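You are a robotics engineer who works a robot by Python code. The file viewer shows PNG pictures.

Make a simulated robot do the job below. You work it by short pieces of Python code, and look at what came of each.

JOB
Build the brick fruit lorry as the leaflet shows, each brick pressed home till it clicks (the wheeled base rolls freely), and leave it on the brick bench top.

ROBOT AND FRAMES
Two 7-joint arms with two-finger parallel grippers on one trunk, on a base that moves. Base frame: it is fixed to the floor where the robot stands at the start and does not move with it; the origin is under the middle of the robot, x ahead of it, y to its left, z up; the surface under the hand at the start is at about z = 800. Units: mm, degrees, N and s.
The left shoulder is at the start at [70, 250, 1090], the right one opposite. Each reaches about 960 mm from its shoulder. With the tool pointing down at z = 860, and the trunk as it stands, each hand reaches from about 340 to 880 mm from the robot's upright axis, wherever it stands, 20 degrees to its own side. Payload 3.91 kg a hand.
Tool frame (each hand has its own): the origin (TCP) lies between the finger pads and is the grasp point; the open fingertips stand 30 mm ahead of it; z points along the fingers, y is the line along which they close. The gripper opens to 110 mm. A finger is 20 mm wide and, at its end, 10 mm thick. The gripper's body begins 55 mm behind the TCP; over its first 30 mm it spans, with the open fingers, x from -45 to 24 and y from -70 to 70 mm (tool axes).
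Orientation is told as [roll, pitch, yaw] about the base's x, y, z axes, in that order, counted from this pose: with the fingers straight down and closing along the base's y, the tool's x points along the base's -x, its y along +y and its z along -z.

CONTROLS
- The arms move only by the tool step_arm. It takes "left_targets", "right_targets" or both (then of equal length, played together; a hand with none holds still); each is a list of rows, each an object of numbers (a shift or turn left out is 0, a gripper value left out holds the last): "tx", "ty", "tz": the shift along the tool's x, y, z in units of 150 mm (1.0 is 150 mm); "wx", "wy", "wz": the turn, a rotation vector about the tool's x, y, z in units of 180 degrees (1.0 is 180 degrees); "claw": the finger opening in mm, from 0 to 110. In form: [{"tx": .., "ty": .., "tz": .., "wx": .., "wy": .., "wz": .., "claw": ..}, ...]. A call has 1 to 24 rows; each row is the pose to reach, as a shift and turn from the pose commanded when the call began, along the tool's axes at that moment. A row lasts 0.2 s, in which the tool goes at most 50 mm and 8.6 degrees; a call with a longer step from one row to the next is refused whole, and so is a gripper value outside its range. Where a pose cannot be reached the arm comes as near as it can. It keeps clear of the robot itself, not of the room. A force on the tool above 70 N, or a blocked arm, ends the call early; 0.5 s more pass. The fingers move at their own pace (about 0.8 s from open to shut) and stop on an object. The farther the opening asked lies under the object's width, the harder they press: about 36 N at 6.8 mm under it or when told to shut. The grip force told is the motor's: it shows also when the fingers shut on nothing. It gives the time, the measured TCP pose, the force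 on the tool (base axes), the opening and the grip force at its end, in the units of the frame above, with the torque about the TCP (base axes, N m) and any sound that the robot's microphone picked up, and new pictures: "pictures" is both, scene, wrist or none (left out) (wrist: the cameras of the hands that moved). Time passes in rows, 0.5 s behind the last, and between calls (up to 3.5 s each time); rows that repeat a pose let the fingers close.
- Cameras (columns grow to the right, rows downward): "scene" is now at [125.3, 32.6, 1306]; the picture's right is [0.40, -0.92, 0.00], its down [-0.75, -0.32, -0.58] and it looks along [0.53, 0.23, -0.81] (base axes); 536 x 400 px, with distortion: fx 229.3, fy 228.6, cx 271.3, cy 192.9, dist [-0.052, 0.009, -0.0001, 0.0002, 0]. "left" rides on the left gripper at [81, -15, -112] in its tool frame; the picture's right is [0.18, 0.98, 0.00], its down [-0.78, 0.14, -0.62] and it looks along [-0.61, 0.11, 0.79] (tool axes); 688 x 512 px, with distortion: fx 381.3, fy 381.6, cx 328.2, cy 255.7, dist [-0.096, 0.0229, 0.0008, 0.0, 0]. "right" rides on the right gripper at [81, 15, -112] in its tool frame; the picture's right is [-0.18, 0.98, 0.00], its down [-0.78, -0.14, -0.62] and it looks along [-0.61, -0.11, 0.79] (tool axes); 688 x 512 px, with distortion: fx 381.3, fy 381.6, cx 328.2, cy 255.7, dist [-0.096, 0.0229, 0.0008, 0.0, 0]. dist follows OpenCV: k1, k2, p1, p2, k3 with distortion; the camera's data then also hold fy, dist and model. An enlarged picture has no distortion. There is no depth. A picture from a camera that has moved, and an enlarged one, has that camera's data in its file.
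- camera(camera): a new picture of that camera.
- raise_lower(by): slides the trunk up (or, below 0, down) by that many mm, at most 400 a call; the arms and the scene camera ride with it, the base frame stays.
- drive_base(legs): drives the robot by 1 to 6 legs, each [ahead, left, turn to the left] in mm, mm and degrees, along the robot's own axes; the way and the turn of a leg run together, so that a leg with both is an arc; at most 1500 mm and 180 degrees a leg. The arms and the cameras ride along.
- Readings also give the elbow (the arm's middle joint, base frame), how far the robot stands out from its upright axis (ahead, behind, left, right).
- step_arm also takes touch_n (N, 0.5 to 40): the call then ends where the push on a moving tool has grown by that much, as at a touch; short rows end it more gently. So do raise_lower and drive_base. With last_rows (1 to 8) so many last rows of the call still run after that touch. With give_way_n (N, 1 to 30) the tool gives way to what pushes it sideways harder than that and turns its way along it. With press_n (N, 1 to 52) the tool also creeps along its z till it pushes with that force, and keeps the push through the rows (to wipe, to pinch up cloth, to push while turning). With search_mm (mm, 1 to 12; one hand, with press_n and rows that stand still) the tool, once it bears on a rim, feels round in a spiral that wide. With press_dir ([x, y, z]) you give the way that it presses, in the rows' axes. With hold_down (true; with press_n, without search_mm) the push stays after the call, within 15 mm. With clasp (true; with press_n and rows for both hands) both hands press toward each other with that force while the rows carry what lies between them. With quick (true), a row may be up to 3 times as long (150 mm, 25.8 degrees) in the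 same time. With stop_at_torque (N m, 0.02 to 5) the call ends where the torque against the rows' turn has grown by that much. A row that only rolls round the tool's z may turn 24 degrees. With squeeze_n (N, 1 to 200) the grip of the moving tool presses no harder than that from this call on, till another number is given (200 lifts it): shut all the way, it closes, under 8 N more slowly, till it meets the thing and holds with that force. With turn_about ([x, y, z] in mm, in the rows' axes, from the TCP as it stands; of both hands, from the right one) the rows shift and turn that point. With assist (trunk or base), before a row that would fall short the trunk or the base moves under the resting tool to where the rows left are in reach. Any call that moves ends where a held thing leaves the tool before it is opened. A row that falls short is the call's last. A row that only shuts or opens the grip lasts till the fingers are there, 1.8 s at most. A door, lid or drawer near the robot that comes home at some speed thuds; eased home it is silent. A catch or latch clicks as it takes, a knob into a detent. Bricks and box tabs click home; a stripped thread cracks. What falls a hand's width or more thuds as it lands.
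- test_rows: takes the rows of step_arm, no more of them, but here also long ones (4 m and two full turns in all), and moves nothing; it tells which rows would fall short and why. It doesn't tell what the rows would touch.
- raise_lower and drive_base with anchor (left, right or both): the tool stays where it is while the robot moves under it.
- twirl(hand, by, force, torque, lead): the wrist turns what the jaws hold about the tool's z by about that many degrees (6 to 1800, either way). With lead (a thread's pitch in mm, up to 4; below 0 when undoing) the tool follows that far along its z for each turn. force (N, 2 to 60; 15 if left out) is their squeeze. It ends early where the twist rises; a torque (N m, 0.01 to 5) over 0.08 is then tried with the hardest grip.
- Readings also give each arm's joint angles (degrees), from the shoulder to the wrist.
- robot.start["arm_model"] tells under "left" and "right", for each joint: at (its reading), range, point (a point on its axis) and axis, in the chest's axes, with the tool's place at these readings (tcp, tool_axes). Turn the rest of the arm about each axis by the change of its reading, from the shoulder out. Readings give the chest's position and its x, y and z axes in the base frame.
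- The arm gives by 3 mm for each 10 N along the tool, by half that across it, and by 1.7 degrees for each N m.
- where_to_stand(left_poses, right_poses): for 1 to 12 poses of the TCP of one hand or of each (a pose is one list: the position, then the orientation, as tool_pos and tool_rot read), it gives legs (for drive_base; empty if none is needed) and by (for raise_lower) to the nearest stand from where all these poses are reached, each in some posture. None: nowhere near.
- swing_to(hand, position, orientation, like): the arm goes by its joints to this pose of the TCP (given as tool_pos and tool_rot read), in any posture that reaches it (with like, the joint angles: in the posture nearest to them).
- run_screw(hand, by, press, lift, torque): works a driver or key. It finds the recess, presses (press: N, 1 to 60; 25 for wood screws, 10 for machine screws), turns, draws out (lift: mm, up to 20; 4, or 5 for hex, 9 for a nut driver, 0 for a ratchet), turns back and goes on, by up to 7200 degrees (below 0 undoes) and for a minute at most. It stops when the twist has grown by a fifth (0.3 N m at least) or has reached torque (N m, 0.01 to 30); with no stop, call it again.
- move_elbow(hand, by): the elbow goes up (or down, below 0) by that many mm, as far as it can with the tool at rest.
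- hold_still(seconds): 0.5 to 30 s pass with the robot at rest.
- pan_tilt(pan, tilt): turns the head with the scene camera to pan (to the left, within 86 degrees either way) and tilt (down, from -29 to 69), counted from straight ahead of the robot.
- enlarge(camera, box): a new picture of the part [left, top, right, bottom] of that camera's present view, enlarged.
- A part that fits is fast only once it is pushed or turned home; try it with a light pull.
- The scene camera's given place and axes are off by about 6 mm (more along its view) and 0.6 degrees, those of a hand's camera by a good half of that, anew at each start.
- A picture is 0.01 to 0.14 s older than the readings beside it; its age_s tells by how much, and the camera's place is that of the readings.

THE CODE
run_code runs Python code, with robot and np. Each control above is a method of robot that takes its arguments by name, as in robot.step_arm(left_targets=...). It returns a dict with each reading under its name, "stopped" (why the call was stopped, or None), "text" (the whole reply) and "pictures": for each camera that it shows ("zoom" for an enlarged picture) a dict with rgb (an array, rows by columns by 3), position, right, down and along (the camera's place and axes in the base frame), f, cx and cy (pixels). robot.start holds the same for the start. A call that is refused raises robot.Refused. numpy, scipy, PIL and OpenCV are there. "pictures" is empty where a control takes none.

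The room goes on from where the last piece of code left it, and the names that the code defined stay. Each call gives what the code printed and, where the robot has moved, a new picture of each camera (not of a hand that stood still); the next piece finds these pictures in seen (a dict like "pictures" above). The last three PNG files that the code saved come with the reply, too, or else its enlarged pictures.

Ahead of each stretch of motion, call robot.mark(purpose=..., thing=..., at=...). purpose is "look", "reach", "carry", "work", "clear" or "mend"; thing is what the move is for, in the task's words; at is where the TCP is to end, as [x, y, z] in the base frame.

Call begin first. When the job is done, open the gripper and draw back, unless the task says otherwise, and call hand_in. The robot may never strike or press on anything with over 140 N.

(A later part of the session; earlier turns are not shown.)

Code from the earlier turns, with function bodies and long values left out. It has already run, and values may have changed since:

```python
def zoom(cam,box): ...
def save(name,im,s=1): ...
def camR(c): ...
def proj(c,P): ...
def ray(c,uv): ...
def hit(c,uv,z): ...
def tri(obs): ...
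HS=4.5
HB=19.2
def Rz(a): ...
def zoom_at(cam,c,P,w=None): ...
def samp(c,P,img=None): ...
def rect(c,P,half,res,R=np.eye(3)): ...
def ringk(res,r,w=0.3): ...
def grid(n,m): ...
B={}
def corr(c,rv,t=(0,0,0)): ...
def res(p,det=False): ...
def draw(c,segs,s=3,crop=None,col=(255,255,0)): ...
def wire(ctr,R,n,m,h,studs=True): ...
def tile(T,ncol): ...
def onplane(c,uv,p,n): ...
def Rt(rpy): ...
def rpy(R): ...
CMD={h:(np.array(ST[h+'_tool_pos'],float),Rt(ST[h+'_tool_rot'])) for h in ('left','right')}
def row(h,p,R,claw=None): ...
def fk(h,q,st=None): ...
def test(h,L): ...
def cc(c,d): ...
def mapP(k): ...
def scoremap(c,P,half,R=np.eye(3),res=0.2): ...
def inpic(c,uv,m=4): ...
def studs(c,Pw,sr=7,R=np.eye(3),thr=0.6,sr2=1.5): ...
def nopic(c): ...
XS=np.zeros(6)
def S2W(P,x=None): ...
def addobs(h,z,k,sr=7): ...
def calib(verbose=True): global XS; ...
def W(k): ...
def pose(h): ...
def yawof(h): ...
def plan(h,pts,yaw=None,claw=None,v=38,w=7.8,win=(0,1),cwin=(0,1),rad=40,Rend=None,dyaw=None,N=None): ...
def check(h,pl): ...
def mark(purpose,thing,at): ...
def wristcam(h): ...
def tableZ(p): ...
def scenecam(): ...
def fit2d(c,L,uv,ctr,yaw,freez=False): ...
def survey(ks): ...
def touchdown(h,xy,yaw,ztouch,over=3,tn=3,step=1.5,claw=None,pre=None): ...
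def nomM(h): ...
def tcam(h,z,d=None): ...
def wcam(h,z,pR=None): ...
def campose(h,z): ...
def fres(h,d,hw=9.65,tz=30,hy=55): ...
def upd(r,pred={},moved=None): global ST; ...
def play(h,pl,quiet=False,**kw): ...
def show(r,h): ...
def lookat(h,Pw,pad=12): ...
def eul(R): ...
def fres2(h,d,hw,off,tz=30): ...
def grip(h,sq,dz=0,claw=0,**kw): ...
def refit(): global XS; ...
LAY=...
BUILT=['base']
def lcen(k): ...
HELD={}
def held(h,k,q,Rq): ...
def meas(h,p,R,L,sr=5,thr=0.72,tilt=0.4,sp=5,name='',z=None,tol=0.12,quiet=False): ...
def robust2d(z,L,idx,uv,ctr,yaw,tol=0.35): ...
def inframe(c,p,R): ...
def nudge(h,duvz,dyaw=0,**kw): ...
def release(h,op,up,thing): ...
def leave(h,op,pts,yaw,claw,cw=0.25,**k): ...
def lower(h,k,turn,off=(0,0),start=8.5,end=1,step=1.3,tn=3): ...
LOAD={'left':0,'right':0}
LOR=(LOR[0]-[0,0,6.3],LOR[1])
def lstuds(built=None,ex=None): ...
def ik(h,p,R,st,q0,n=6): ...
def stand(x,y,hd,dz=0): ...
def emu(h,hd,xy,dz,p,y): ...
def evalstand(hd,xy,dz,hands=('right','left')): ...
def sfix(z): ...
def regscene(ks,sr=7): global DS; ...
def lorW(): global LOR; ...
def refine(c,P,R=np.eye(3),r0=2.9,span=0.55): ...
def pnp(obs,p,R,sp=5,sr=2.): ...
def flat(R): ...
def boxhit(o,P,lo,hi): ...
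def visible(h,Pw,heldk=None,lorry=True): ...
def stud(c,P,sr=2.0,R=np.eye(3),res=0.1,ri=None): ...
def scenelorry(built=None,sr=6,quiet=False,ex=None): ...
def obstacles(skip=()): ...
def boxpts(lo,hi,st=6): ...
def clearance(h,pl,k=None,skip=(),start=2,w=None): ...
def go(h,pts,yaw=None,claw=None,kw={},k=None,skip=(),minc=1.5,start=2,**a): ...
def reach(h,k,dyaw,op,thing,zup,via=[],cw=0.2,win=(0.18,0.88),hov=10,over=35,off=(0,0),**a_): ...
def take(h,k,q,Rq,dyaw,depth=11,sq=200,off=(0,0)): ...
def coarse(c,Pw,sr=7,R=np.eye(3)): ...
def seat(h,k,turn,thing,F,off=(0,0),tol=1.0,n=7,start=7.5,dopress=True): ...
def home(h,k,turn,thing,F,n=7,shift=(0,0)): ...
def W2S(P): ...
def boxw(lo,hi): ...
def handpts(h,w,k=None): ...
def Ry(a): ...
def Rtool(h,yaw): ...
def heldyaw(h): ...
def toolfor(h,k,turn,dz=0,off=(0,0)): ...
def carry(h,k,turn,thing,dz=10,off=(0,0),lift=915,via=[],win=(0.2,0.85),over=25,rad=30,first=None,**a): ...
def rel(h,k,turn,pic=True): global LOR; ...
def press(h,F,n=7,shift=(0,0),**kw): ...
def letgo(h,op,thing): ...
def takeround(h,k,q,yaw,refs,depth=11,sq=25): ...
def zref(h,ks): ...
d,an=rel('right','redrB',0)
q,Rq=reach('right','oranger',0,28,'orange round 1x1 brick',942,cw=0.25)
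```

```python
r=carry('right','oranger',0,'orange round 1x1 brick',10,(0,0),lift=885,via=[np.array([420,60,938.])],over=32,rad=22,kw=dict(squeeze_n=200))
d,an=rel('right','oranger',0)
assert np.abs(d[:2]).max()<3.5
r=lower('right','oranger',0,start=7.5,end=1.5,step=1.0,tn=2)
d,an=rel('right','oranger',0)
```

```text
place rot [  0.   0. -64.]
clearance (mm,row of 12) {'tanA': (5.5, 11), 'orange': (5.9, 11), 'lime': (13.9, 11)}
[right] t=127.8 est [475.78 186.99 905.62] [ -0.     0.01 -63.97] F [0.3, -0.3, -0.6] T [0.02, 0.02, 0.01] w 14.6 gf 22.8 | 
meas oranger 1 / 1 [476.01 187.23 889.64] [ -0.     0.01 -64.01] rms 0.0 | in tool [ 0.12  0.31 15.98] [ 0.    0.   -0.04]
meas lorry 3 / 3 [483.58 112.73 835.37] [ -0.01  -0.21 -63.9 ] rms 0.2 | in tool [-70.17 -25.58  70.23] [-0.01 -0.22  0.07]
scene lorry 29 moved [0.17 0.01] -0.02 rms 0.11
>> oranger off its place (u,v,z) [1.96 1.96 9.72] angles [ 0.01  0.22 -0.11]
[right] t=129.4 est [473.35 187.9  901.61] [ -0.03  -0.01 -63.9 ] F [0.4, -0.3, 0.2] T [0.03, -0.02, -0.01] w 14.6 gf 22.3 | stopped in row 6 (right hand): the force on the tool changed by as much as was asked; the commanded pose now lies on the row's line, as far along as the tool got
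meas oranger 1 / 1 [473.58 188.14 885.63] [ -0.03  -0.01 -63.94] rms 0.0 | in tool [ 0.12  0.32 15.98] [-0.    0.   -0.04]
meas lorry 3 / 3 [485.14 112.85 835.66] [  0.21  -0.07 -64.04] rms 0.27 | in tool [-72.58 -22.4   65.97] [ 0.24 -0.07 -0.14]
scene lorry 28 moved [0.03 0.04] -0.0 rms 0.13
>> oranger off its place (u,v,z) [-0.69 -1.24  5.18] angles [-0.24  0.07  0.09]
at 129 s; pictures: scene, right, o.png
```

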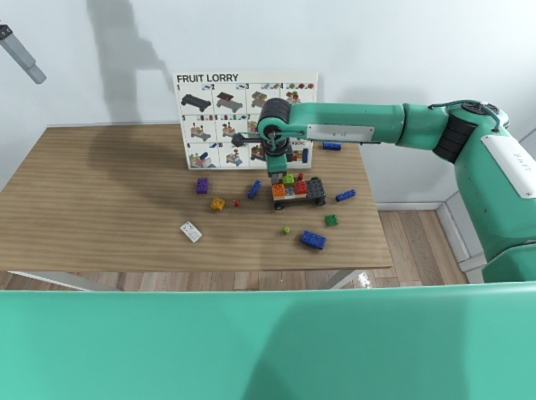

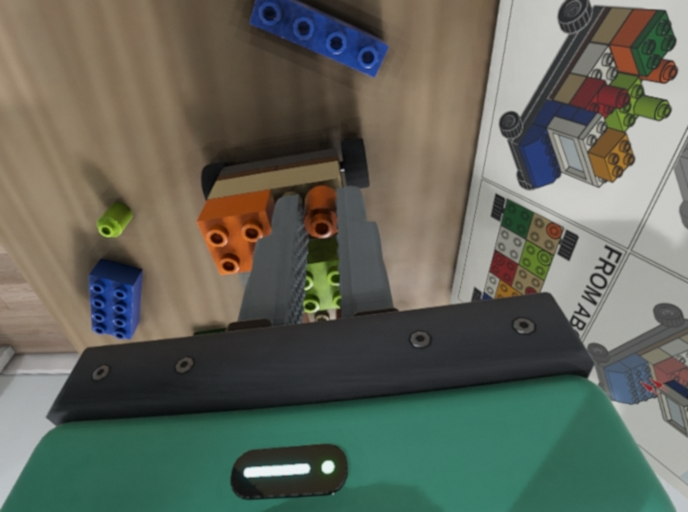

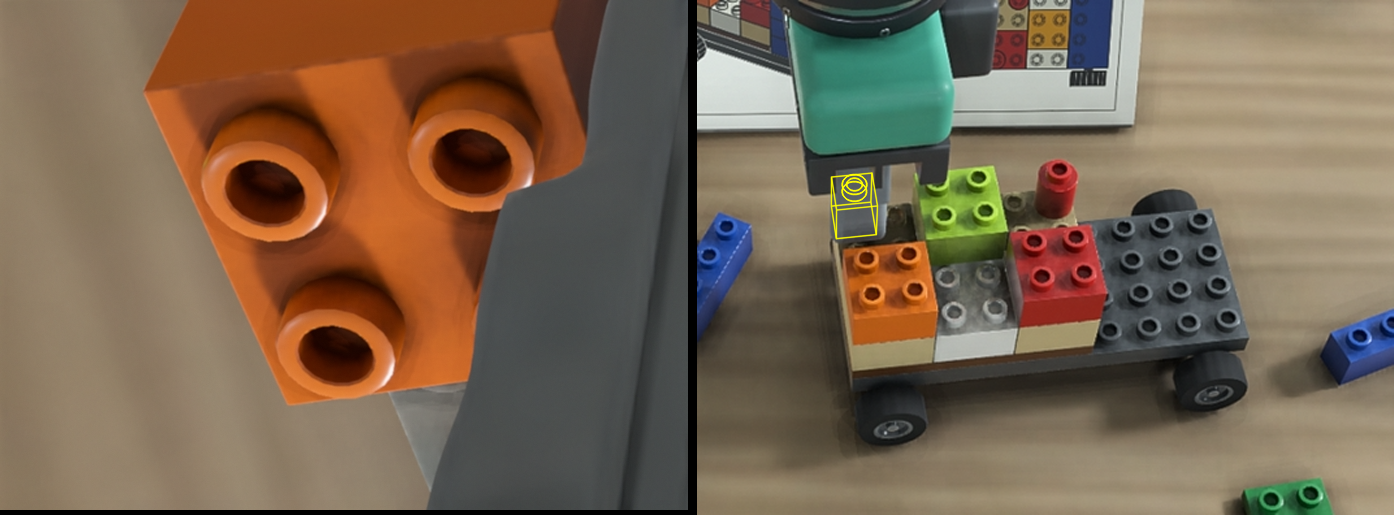

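```python
pl,Rl=LOR; _,t,Rh=HELD['right']; pt,Rr=CMD['right']; q=pt+Rr@t
z=lookat('right',np.array([q,q-[0,0,26]]),14); c=wcam('right',z); tt=np.linspace(0,2*np.pi,50)
S=[q+np.c_[r_*np.cos(tt),r_*np.sin(tt),0*tt+z_] for r_,z_ in ((3,0),(7.8,-HS-HB))]+wire(pl+Rl@lcen('tanA'),Rl,2,4,HB,False)
save('o.png',draw(c,S,2))
for k in ('blue1A','blue'):
    p,a=W(k); b=B[k]; qq,_,_=meas('right',p,Rz(a),grid(b['n'],b['m']),name=k,tilt=0.1); print(qq-p)
print(LOR[0]-W('base')[0])
```

```text
meas blue1A 4 / 4 [455.04 248.05 821.86] [ 0.    0.   -6.23] rms 0.04 | in tool [62.08 10.06 79.73] [ 0.02 -0.02 57.67]
[-0.51  0.61 -0.43]
meas blue 8 / 8 [350.56  29.5  822.67] [ -0.04  -0.03 -93.82] rms 0.06 | in tool [ -88.22 -179.92   79.03] [ -0.02  -0.02 -29.92]
[-0.13  0.74 -0.25]
[-0.35  0.94  0.75]
at 129 s; pictures: o.png
```

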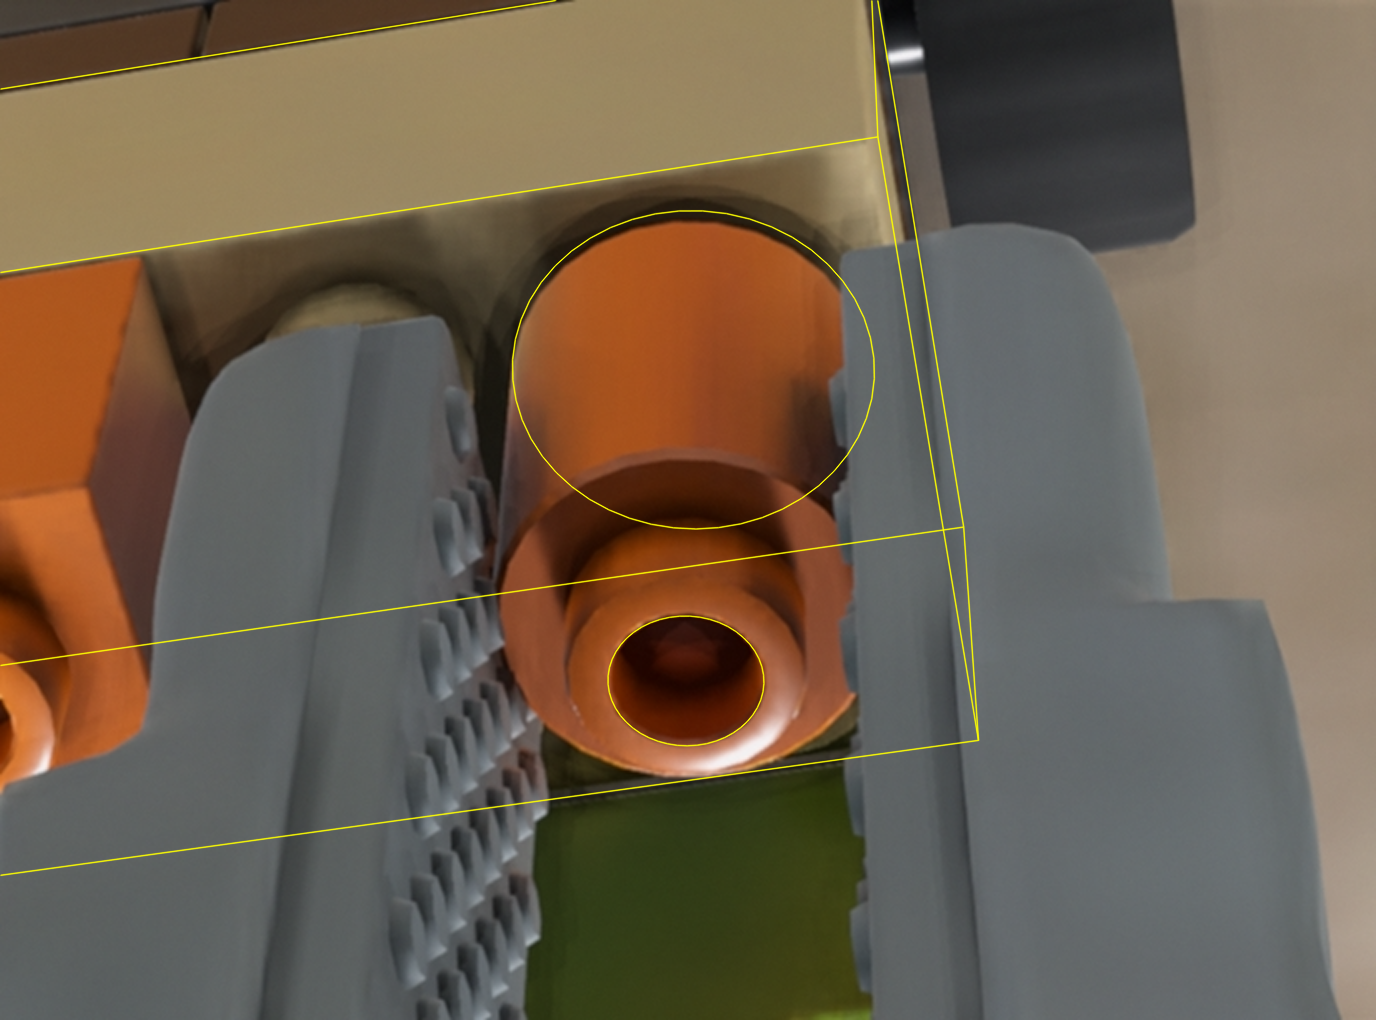

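```python
def reseat(h,duv,dyaw=0,up=1.3,down=3.5,tn=2.5):
    p,R=CMD[h]; s=flat(LOR[1])@np.array([duv[0],duv[1],0.]); R2=Rz(dyaw)@R
    pl=[(p+[0,0,up]+s*0.3,R2,None),(p+[0,0,up]+s,R2,None)]+[(p+s+[0,0,z_],R2,None) for z_ in np.arange(up-1,-down-1e-6,-1)]
    return play(h,pl,touch_n=tn)
r=reseat('right',(0.3,1.15))
d,an=rel('right','oranger',0)
```

```text
[right] t=131.4 est [474.35 188.27 900.11] [ -0.05  -0.02 -63.93] F [-0.4, 0.2, -0.8] T [-0.04, -0.03, 0.04] w 14.6 gf 23.1 | stopped in row 6 (right hand): the force on the tool changed by as much as was asked; the commanded pose now lies on the row's line, as far along as the tool got
meas oranger 1 / 1 [474.57 188.5  884.12] [ -0.05  -0.02 -63.97] rms 0.0 | in tool [ 0.11  0.31 15.98] [ 0.    0.   -0.04]
meas lorry 3 / 3 [485.35 112.72 835.51] [  0.08  -0.06 -63.67] rms 0.11 | in tool [-72.67 -23.27  64.64] [ 0.13 -0.04  0.26]
scene lorry 29 moved [ 0.54 -0.15] 0.06 rms 0.12
>> oranger off its place (u,v,z) [-0.65  0.03  3.85] angles [-0.13  0.04 -0.3 ]
at 131 s; pictures: scene, o.png
```

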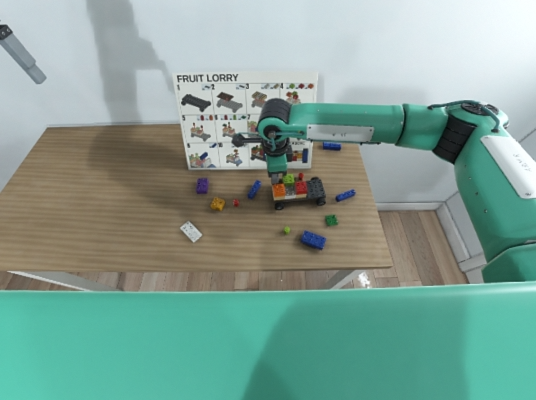

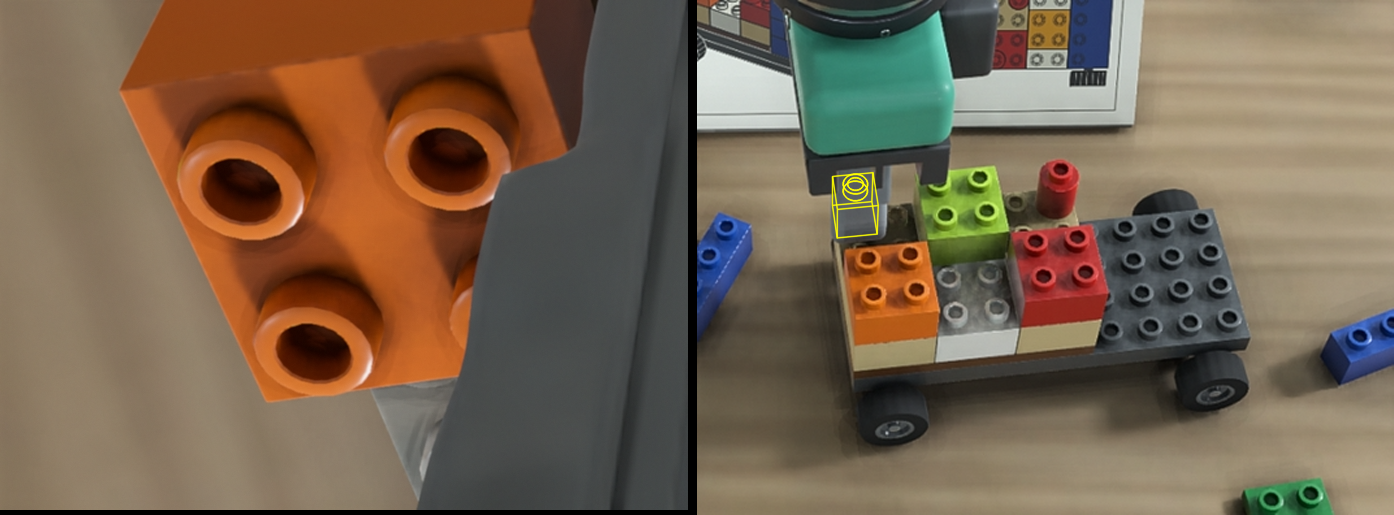

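```python
def push(h,d,n=3):
    p,R=CMD[h]; rows=[row(h,p-[0,0,d*(i+1)/n],R) for i in range(n)]+[row(h,p-[0,0,d],R)]*2
    r=robot.step_arm(**{h+'_targets':rows}); upd(r,{h:(p,R,True)}); show(r,h); print('mean F',r.get(h+'_mean force')); LOAD[h]=max(r[h+'_contact_force'][2],0); return r
def scenetilt(ex=None):
    b=B['base']; sc=scenecam(); z=sfix(zoom_at('scene',sfix(sc),b['c']+[0,0,20])); L=lstuds(None,ex); R=Rz(b['yaw'])
    idx,uv=studs(z,b['c']+L@R.T,5,thr=0.6,sr2=2.5); q,Rq,e=pnp([(z,L[idx],uv)],b['c'],R,5,5.); print('scene 6dof',len(idx),R.T@(q-b['c']),eul(R.T@Rq),round(e,2)); save('a.png',z['rgb'],2)
mark('work','orange round 1x1 brick',toolfor('right','oranger',0)[0])
r=push('right',2.2); scenetilt('oranger')
```

```text
[right] t=132.4 est [474.24 188.36 899.83] [ -0.04  -0.01 -63.94] F [0.4, -0.3, 4.0] T [-0.03, 0.01, 0.0] w 14.6 gf 23.0 | 
mean F [0.02, -0.19, 4.39]
scene 6dof 29 [-0.34 -0.55  1.03] [-0.01  0.12  0.07] 0.12
at 132 s; pictures: scene, a.png
```

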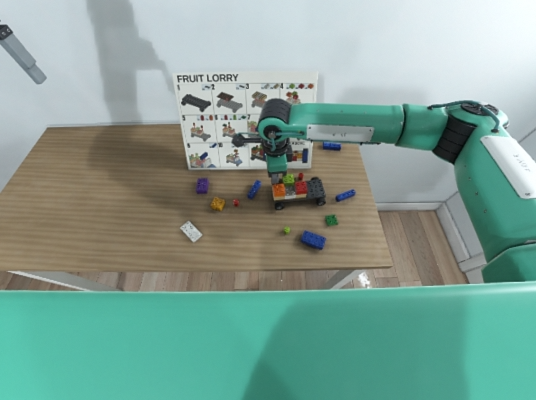

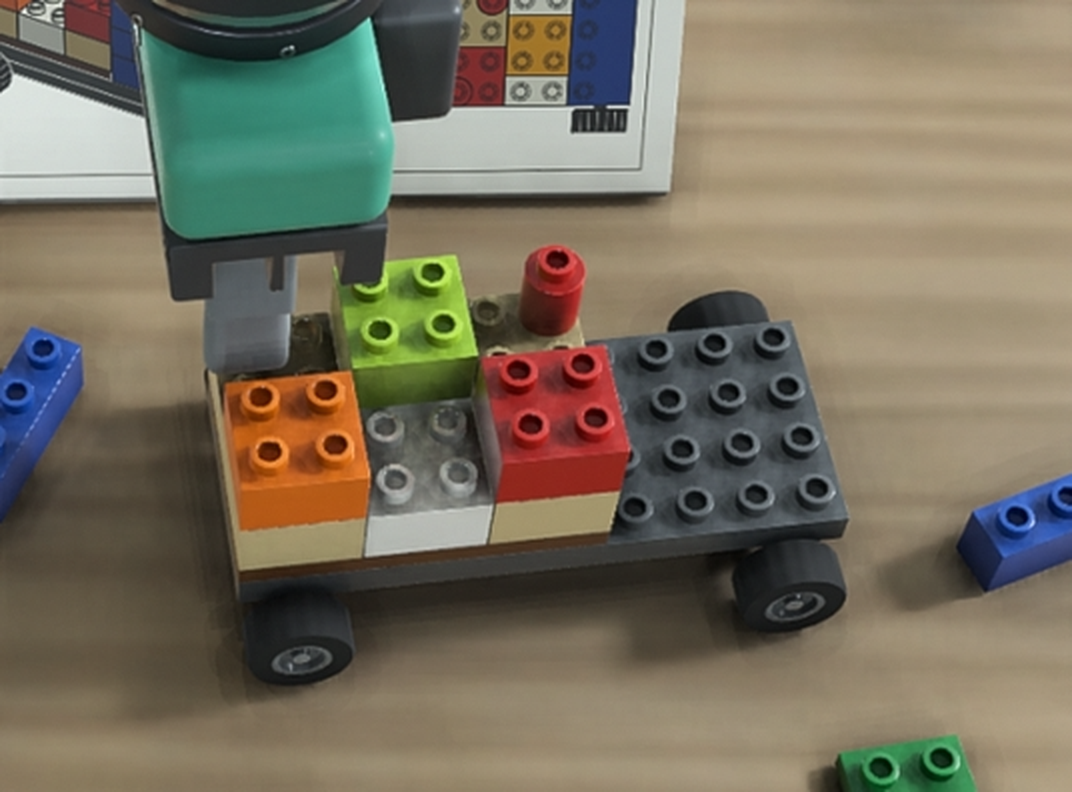

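```python
r=push('right',2.6); scenetilt('oranger'); d,an=rel('right','oranger',0)
```

```text
[right] t=133.5 est [474.2  188.17 897.83] [ -0.04   0.01 -63.93] F [-0.2, 0.0, 3.5] T [-0.01, 0.0, 0.02] w 14.6 gf 22.1 | heard: click
mean F [-0.46, -0.08, 3.69]
scene 6dof 29 [-0.39 -0.35  0.4 ] [0.06 0.16 0.07] 0.12
meas oranger 1 / 1 [474.42 188.42 881.85] [ -0.04   0.01 -63.97] rms 0.0 | in tool [ 0.13  0.33 15.98] [ 0.    0.   -0.04]
meas lorry 3 / 3 [484.73 112.07 835.11] [  0.16   0.2  -64.08] rms 0.22 | in tool [-73.   -23.94  62.72] [ 0.2   0.18 -0.15]
scene lorry 29 moved [-0.23 -0.12] 0.01 rms 0.16
>> oranger off its place (u,v,z) [-1.34  0.24  1.61] angles [-0.2  -0.18  0.11]
at 134 s; pictures: scene, a.png, o.png
```

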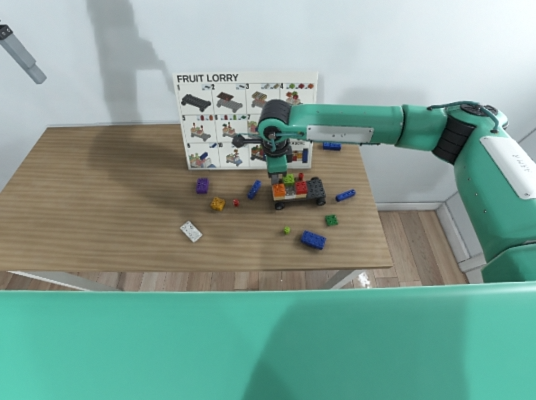

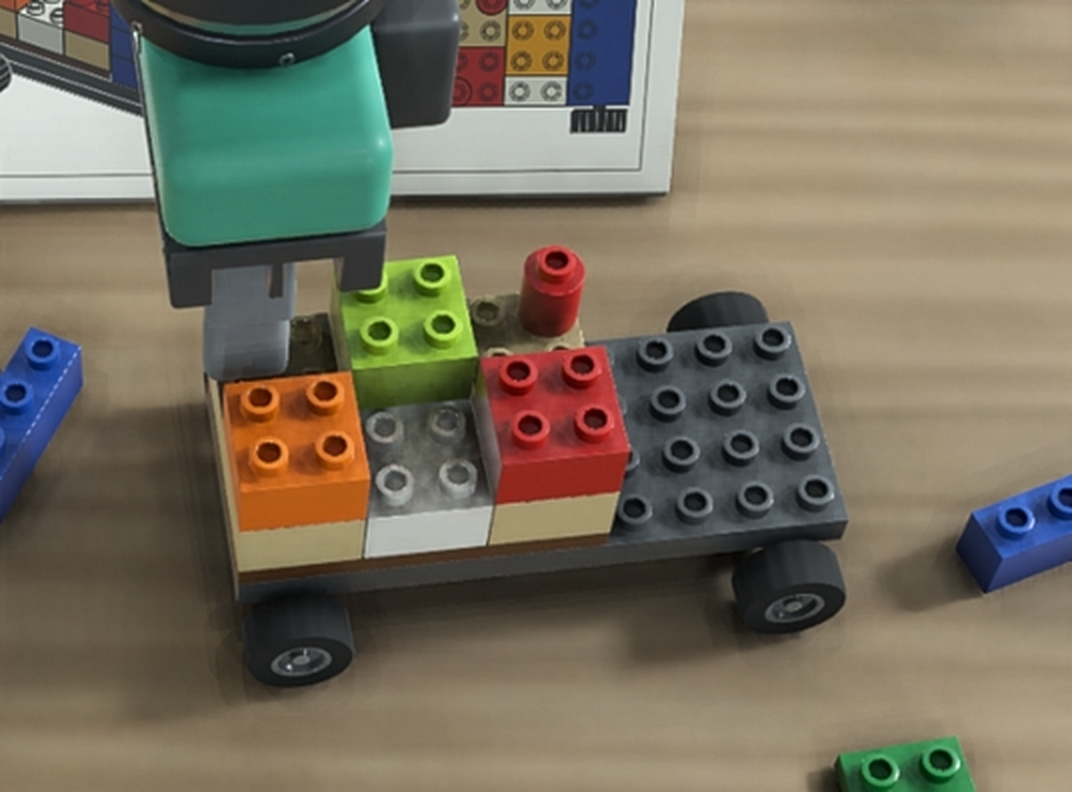

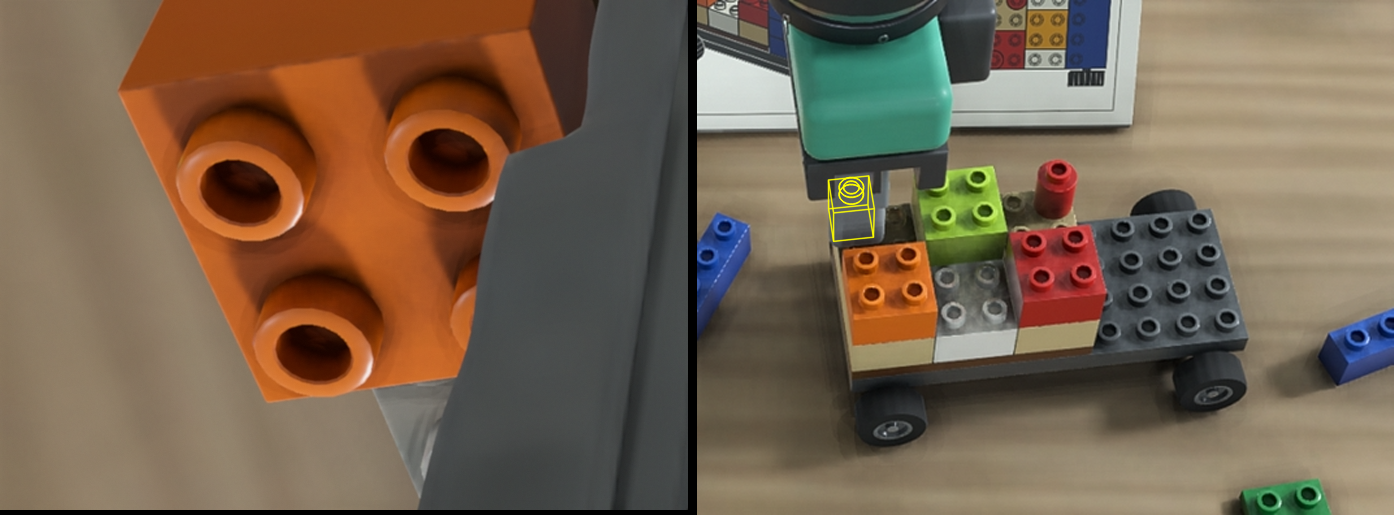

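```python
BUILT.append('oranger')
letgo('right',21,'orange round 1x1 brick'); scenelorry(); lorW()
B['redrA']['yaw']=-64-XS[2]
q,Rq=reach('right','redrA',0,28,'second red round 1x1 brick',935,cw=0.25)
r=takeround('right','redrA',q,-64,[])
z=scenelorry(); lorW()
def checkbuilt(ks):
    z=scenelorry(quiet=True)
    if z is None: return
    zs=inframe(z,B['base']['c'],Rz(B['base']['yaw'])); La=lstuds()
    for k in ks:
        c_,n,r_,m,zt=LAY[k]; L=lcen(k)+grid(n,m); L=np.array([p for p in L if np.abs(La-p).sum(1).min()<0.01])
        if len(L)==0: continue
        o=[stud(zs,p,2.0) for p in L]; e=np.array([(x[0]-p)[:2] for x,p in zip(o,L) if x[2]>0.6]); print(k,len(e),'/',len(L),np.median(e,0) if len(e) else '')
    save('a.png',z['rgb'],2)
checkbuilt(['oranger','redrB','lime','red','orange'])
```

```text
[right] t=134.4 est [474.31 188.05 897.09] [ -0.11   0.02 -63.93] F [0.2, -0.2, -0.1] T [0.0, -0.01, 0.01] w 20.5 gf 0.2 | 
scene lorry 28 moved [0.04 0.06] 0.02 rms 0.17
clearance (mm,row of 7) {'redrA': (13.7, 6)}
[right] t=136.4 est [391.28 283.41 863.07] [  0.03   0.05 -63.98] F [-0.7, -0.2, -0.2] T [0.01, 0.02, 0.0] w 28.7 gf 0.0 | 
meas redrA 1 / 1 [390.36 283.38 822.33] [  0.   0. -64.] rms 0.0 | in tool [ 0.34 -0.85 40.74] [-0.03 -0.05 -0.02]
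   vs map [-0.98  0.16 -0.  ] -0.0
clearance (mm,row of 4) {}
[right] t=138.7 est [390.59 283.48 838.12] [ -0.05  -0.03 -64.  ] F [-0.6, 0.4, -0.2] T [-0.01, -0.02, 0.0] w 14.7 gf 22.0 | 
zref []
meas redrA 1 / 1 [390.35 284.35 822.34] [  0.   0. -64.] rms 0.0 | in tool [ 0.89  0.18 15.79] [0.05 0.03 0.  ]
scene lorry 32 moved [0.05 0.08] -0.03 rms 0.17
oranger 1 / 1 [-0.1  -0.04]
redrB 1 / 1 [-0.05  0.1 ]
lime 4 / 4 [0.01 0.06]
red 4 / 4 [0.06 0.01]
orange 4 / 4 [ 0.02 -0.03]
at 139 s; pictures: scene, right, o.png, a.png
```

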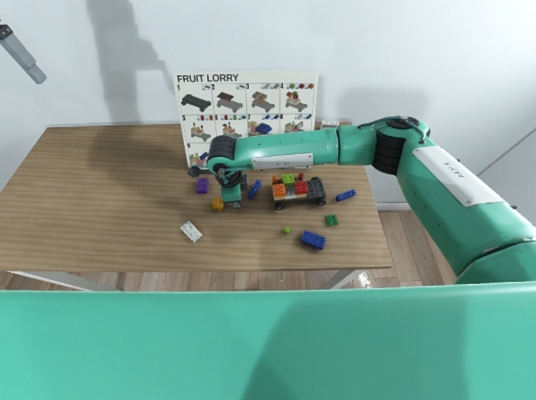

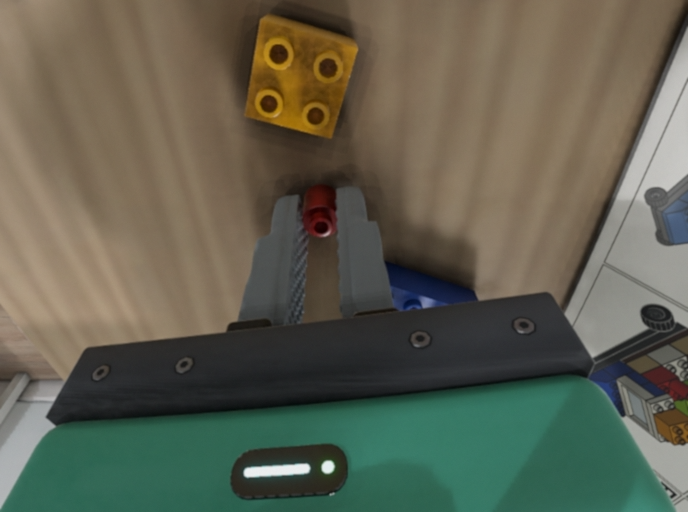

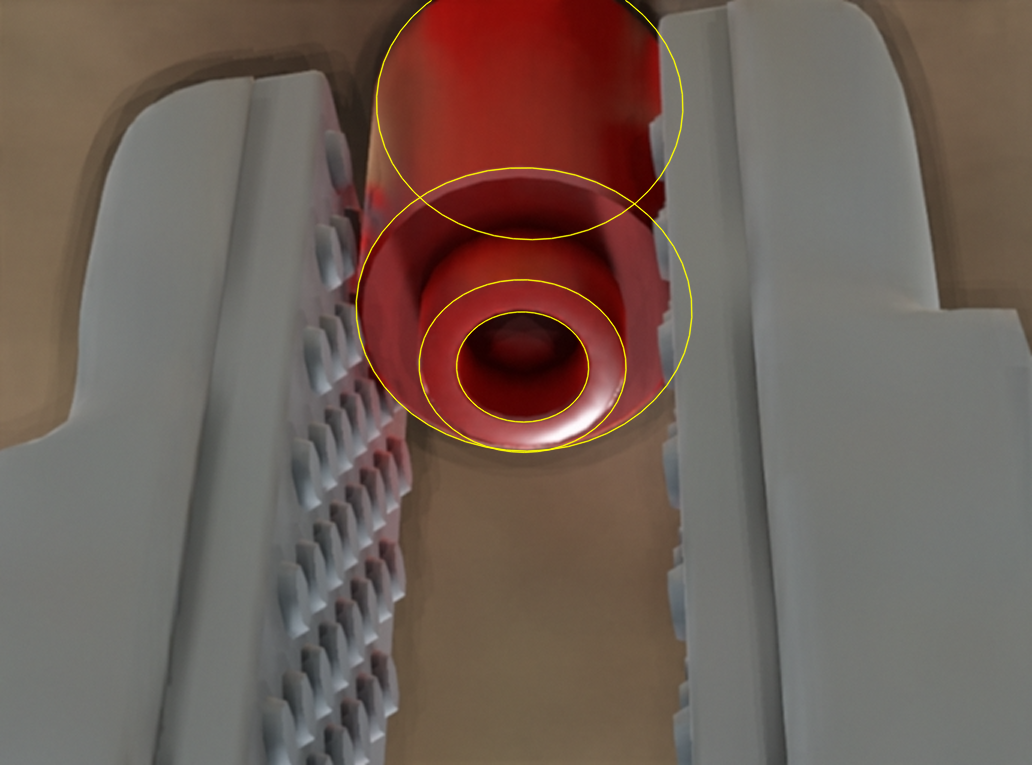

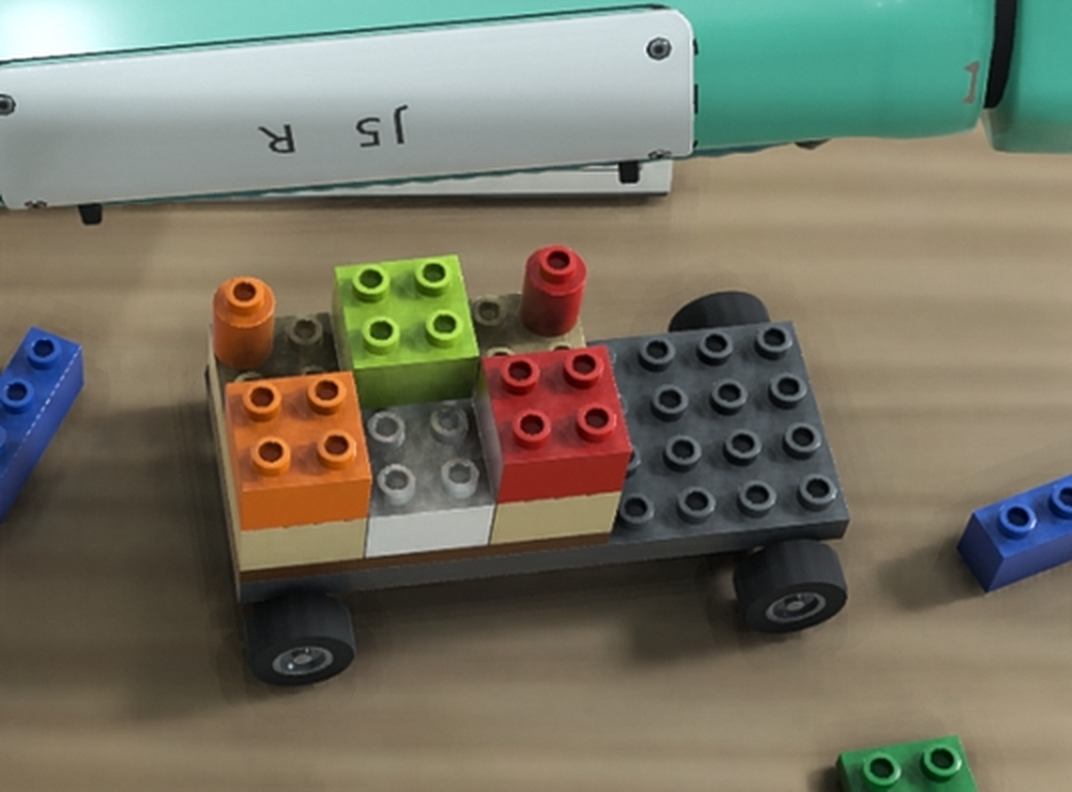

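```python
def place(h,k,turn,thing,F,hoff=(0,0),off=(0,0),tol=1.0,n=6,ztol=0.7,dz=10,**a):
    r=carry(h,k,turn,thing,dz,hoff,**a)
    d,an=rel(h,k,turn); e=d[:2]-np.array(hoff)
    assert np.abs(e).max()<3.5 and abs(an[2])<3
    off=np.array(off)+np.clip(0.3*e,-0.6,0.6)
    r=lower(h,k,turn,off,start=7.5,tn=2.5)
    d,an=rel(h,k,turn)
    if np.linalg.norm(d[:2])>tol or d[2]>5.2 or abs(an[2])>1: print('NOT ALIGNED'); return False
    return home(h,k,turn,thing,F,n,ztol=ztol)
def home(h,k,turn,thing,F,n=7,shift=(0,0),ztol=0.7):
    mark('work',thing,toolfor(h,k,turn)[0]); r=press(h,F,n,shift); d,an=rel(h,k,turn)
    ok='click' in r['text'] and abs(d[2])<ztol; print('HOME' if ok else 'NOT HOME')
    if ok: BUILT.append(k)
    return ok
ok=place('right','redrA',0,'second red round 1x1 brick',9,ztol=1.8,lift=935,over=22,rad=25)
```

```text
place rot [  0.   0. -64.]
clearance (mm,row of 10) {'red': (5.5, 9)}
[right] t=141.3 est [460.78 107.06 924.88] [ -0.05   0.01 -63.98] F [0.7, 0.1, -0.4] T [-0.02, -0.02, 0.0] w 14.7 gf 21.7 | 
meas redrA 1 / 1 [460.53 107.96 909.09] [ -0.05   0.01 -63.98] rms 0.0 | in tool [ 0.92  0.18 15.79] [0. 0. 0.]
meas lorry 19 / 23 [484.56 112.55 835.63] [ -0.35   0.25 -63.98] rms 0.13 | in tool [-5.52 23.85 89.23] [-0.3   0.24  0.  ]
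scene lorry 24 moved [-0.18 -0.11] -0.01 rms 0.15
>> redrA off its place (u,v,z) [ 1.26 -0.06  9.28] angles [ 0.3  -0.24 -0.  ]
[right] t=143.3 est [460.22 107.66 918.68] [  0.1   -0.08 -63.98] F [0.7, -0.7, -0.7] T [0.01, 0.0, -0.02] w 14.7 gf 21.7 | stopped in row 6 (right hand): the force on the tool changed by as much as was asked; the commanded pose now lies on the row's line, as far along as the tool got
meas redrA 1 / 1 [460.02 108.53 902.89] [  0.1   -0.08 -63.98] rms 0.0 | in tool [ 0.89  0.18 15.79] [-0.  0.  0.]
meas lorry 18 / 23 [484.51 111.61 835.61] [ -0.61   0.23 -63.97] rms 0.16 | in tool [-7.   23.42 83.12] [-0.7   0.31  0.01]
scene lorry 23 moved [0.34 0.11] -0.0 rms 0.14
>> redrA off its place (u,v,z) [-0.25 -0.07  3.  ] angles [ 0.7  -0.31 -0.01]
[right] t=144.7 est [460.29 107.49 915.48] [  0.19  -0.06 -63.97] F [-0.4, 0.2, 8.8] T [0.01, 0.05, 0.02] w 14.7 gf 21.1 | heard: click
meas redrA 1 / 1 [460.13 108.38 899.7 ] [  0.19  -0.06 -63.97] rms 0.0 | in tool [ 0.88  0.2  15.79] [0. 0. 0.]
meas lorry 18 / 23 [484.62 111.63 835.47] [ -0.49   0.27 -64.05] rms 0.15 | in tool [-6.89 23.41 80.1 ] [-0.68  0.32 -0.09]
scene lorry 22 moved [-0.49  0.08] 0.02 rms 0.13
>> redrA off its place (u,v,z) [-0.09  0.01 -0.01] angles [ 0.68 -0.32  0.08]
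HOME
at 145 s; pictures: scene, right, o.png
```

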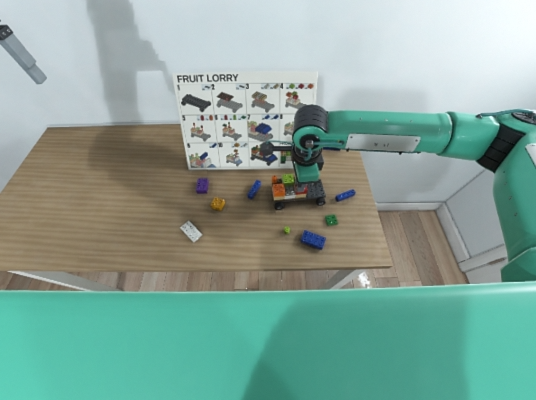

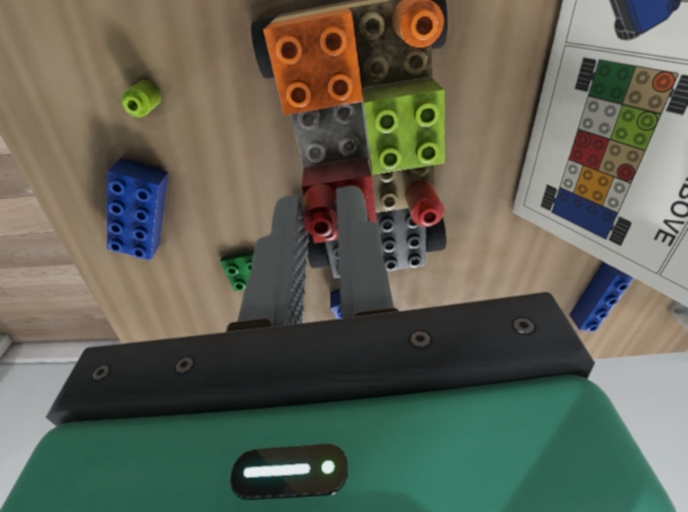

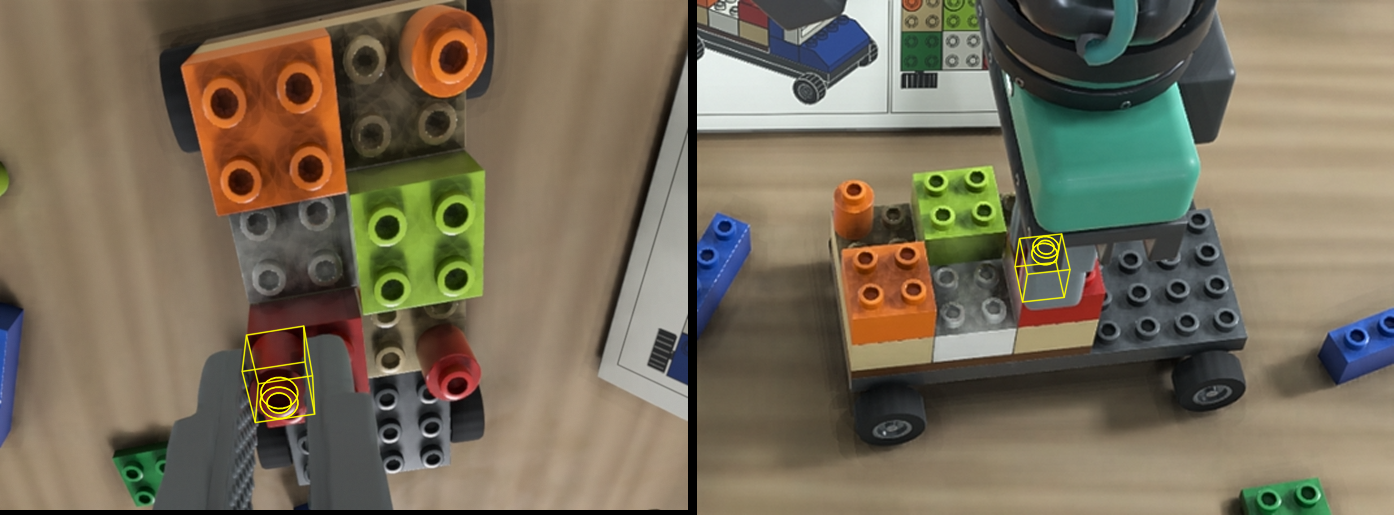

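```python
letgo('right',22,'second red round 1x1 brick'); scenelorry(); lorW()
B['limer']['yaw']=-64-XS[2]
q,Rq=reach('right','limer',0,28,'lime round 1x1 brick',955,cw=0.25,over=50)
r=takeround('right','limer',q,-64,[])
z=scenelorry(); lorW()
```

```text
[right] t=145.5 est [460.41 107.83 914.15] [  0.19  -0.08 -63.98] F [-0.5, 0.3, 0.7] T [0.0, -0.04, 0.0] w 21.6 gf 0.0 | 
scene lorry 22 moved [-0.38 -0.22] -0.01 rms 0.16
clearance (mm,row of 7) {'redrA': (11.4, 2), 'limer': (13.7, 6)}
[right] t=147.3 est [354.21 108.13 864.07] [  0.06  -0.1  -64.  ] F [0.8, -0.1, -0.3] T [0.02, -0.02, -0.03] w 27.5 gf 0.1 | 
meas limer 1 / 1 [354.34 108.18 822.75] [  0.   0. -64.] rms 0.0 | in tool [ 0.06  0.1  41.32] [-0.06  0.1  -0.  ]
   vs map [-0.13  0.56 -0.  ] -0.0
clearance (mm,row of 4) {}
[right] t=149.1 est [354.23 107.89 838.84] [ -0.05   0.01 -63.98] F [-0.3, 0.9, 0.5] T [-0.01, 0.04, 0.03] w 14.5 gf 22.5 | 
zref []
meas limer 1 / 1 [354.66 107.22 822.75] [  0.   0. -64.] rms 0.0 | in tool [-0.79  0.11 16.08] [ 0.05 -0.01 -0.02]
scene: lorry hidden
at 149 s; pictures: scene, right, o.png
```

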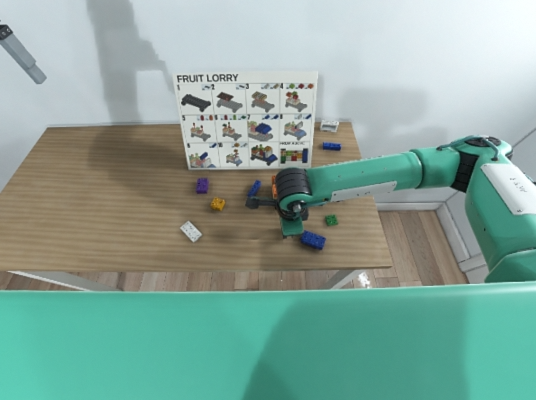

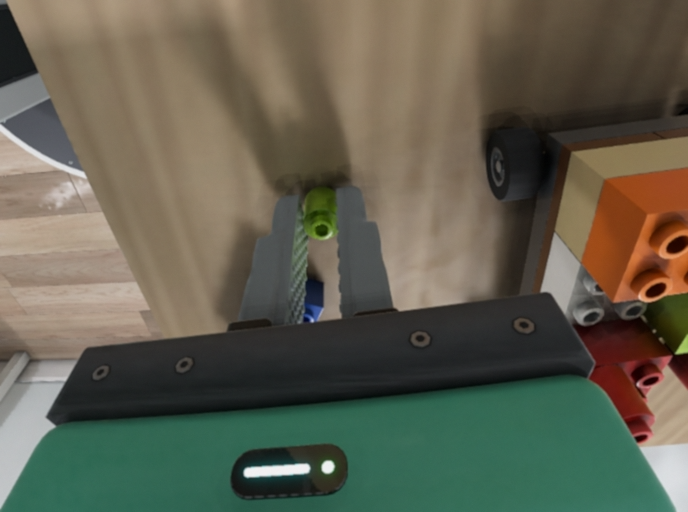

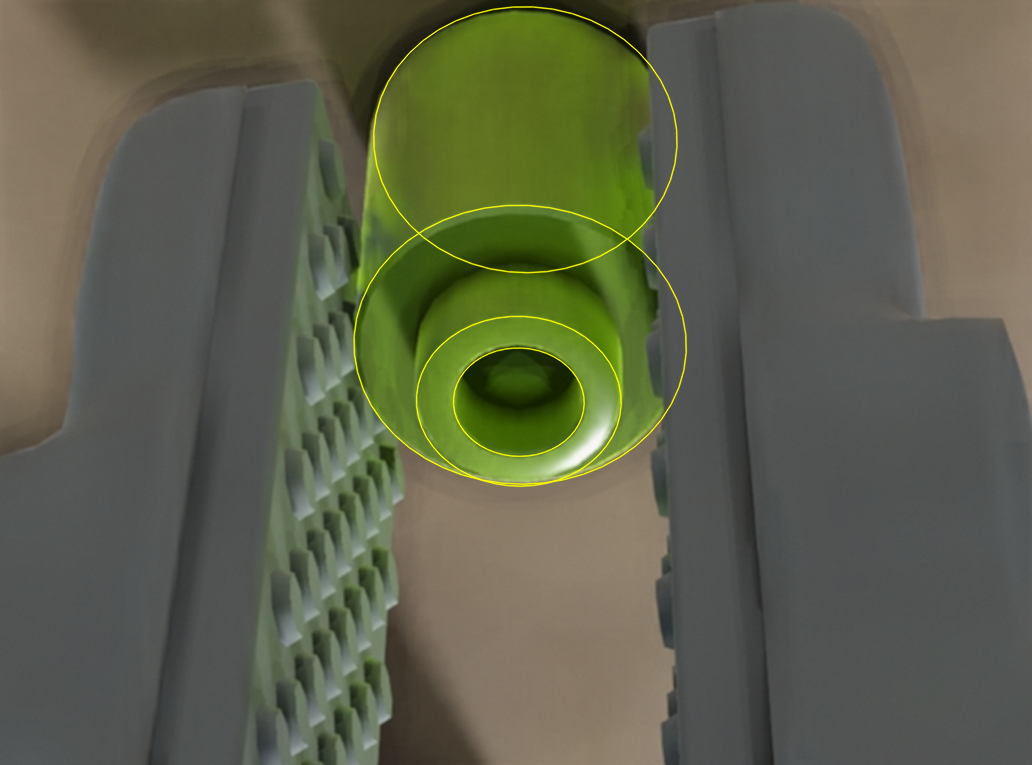

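```python
ok=place('right','limer',0,'lime round 1x1 brick',9,ztol=1.8,lift=945,over=22,rad=25)
```

```text
place rot [  0.   0. -64.]
clearance (mm,row of 9) {'lime': (5.5, 8)}
[right] t=151.3 est [489.29 159.02 925.23] [ -0.04  -0.   -63.97] F [0.9, -0.3, -0.5] T [0.0, -0.02, -0.01] w 14.6 gf 23.4 | 
meas limer 1 / 1 [489.72 158.36 909.14] [ -0.04  -0.   -63.98] rms 0.0 | in tool [-0.78  0.11 16.08] [ 0.    0.   -0.02]
meas lorry 11 / 11 [484.29 112.68 835.09] [ -0.25   0.09 -63.98] rms 0.28 | in tool [-39.43 -24.77  90.16] [-0.21  0.09 -0.01]
scene lorry 25 moved [ 0.01 -0.1 ] 0.04 rms 0.15
>> limer off its place (u,v,z) [ 1.22  0.6  10.1 ] angles [ 0.21 -0.09 -0.01]
[right] t=153.3 est [488.22 159.42 917.96] [ -0.06   0.   -63.96] F [0.3, 0.7, -0.7] T [-0.02, 0.0, 0.01] w 14.6 gf 23.4 | stopped in row 7 (right hand): the force on the tool changed by as much as was asked; the commanded pose now lies on the row's line, as far along as the tool got
meas limer 1 / 1 [488.64 158.76 901.88] [ -0.06   0.   -63.98] rms 0.0 | in tool [-0.78  0.11 16.08] [ 0.    0.   -0.02]
meas lorry 10 / 11 [484.19 112.38 835.05] [ -0.31   0.08 -63.88] rms 0.27 | in tool [-40.5  -24.18  82.93] [-0.25  0.08  0.08]
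scene lorry 28 moved [ 0.12 -0.08] 0.04 rms 0.16
>> limer off its place (u,v,z) [0.22 0.05 2.9 ] angles [ 0.25 -0.08 -0.1 ]
[right] t=154.7 est [488.12 159.58 915.37] [ -0.08   0.01 -63.97] F [0.4, 0.1, 9.2] T [-0.07, 0.02, -0.02] w 14.6 gf 23.1 | heard: click
meas limer 1 / 1 [488.53 158.92 899.29] [ -0.08   0.01 -63.98] rms 0.0 | in tool [-0.78  0.1  16.08] [ 0.    0.   -0.02]
meas lorry 8 / 11 [484.06 112.37 835.26] [ -0.4    0.01 -63.87] rms 0.2 | in tool [-40.65 -24.26  80.14] [-0.32  0.    0.09]
scene lorry 28 moved [-0.32  0.08] 0.02 rms 0.16
>> limer off its place (u,v,z) [0.16 0.07 0.19] angles [ 0.32 -0.   -0.11]
HOME
at 155 s; pictures: scene, right, o.png
```

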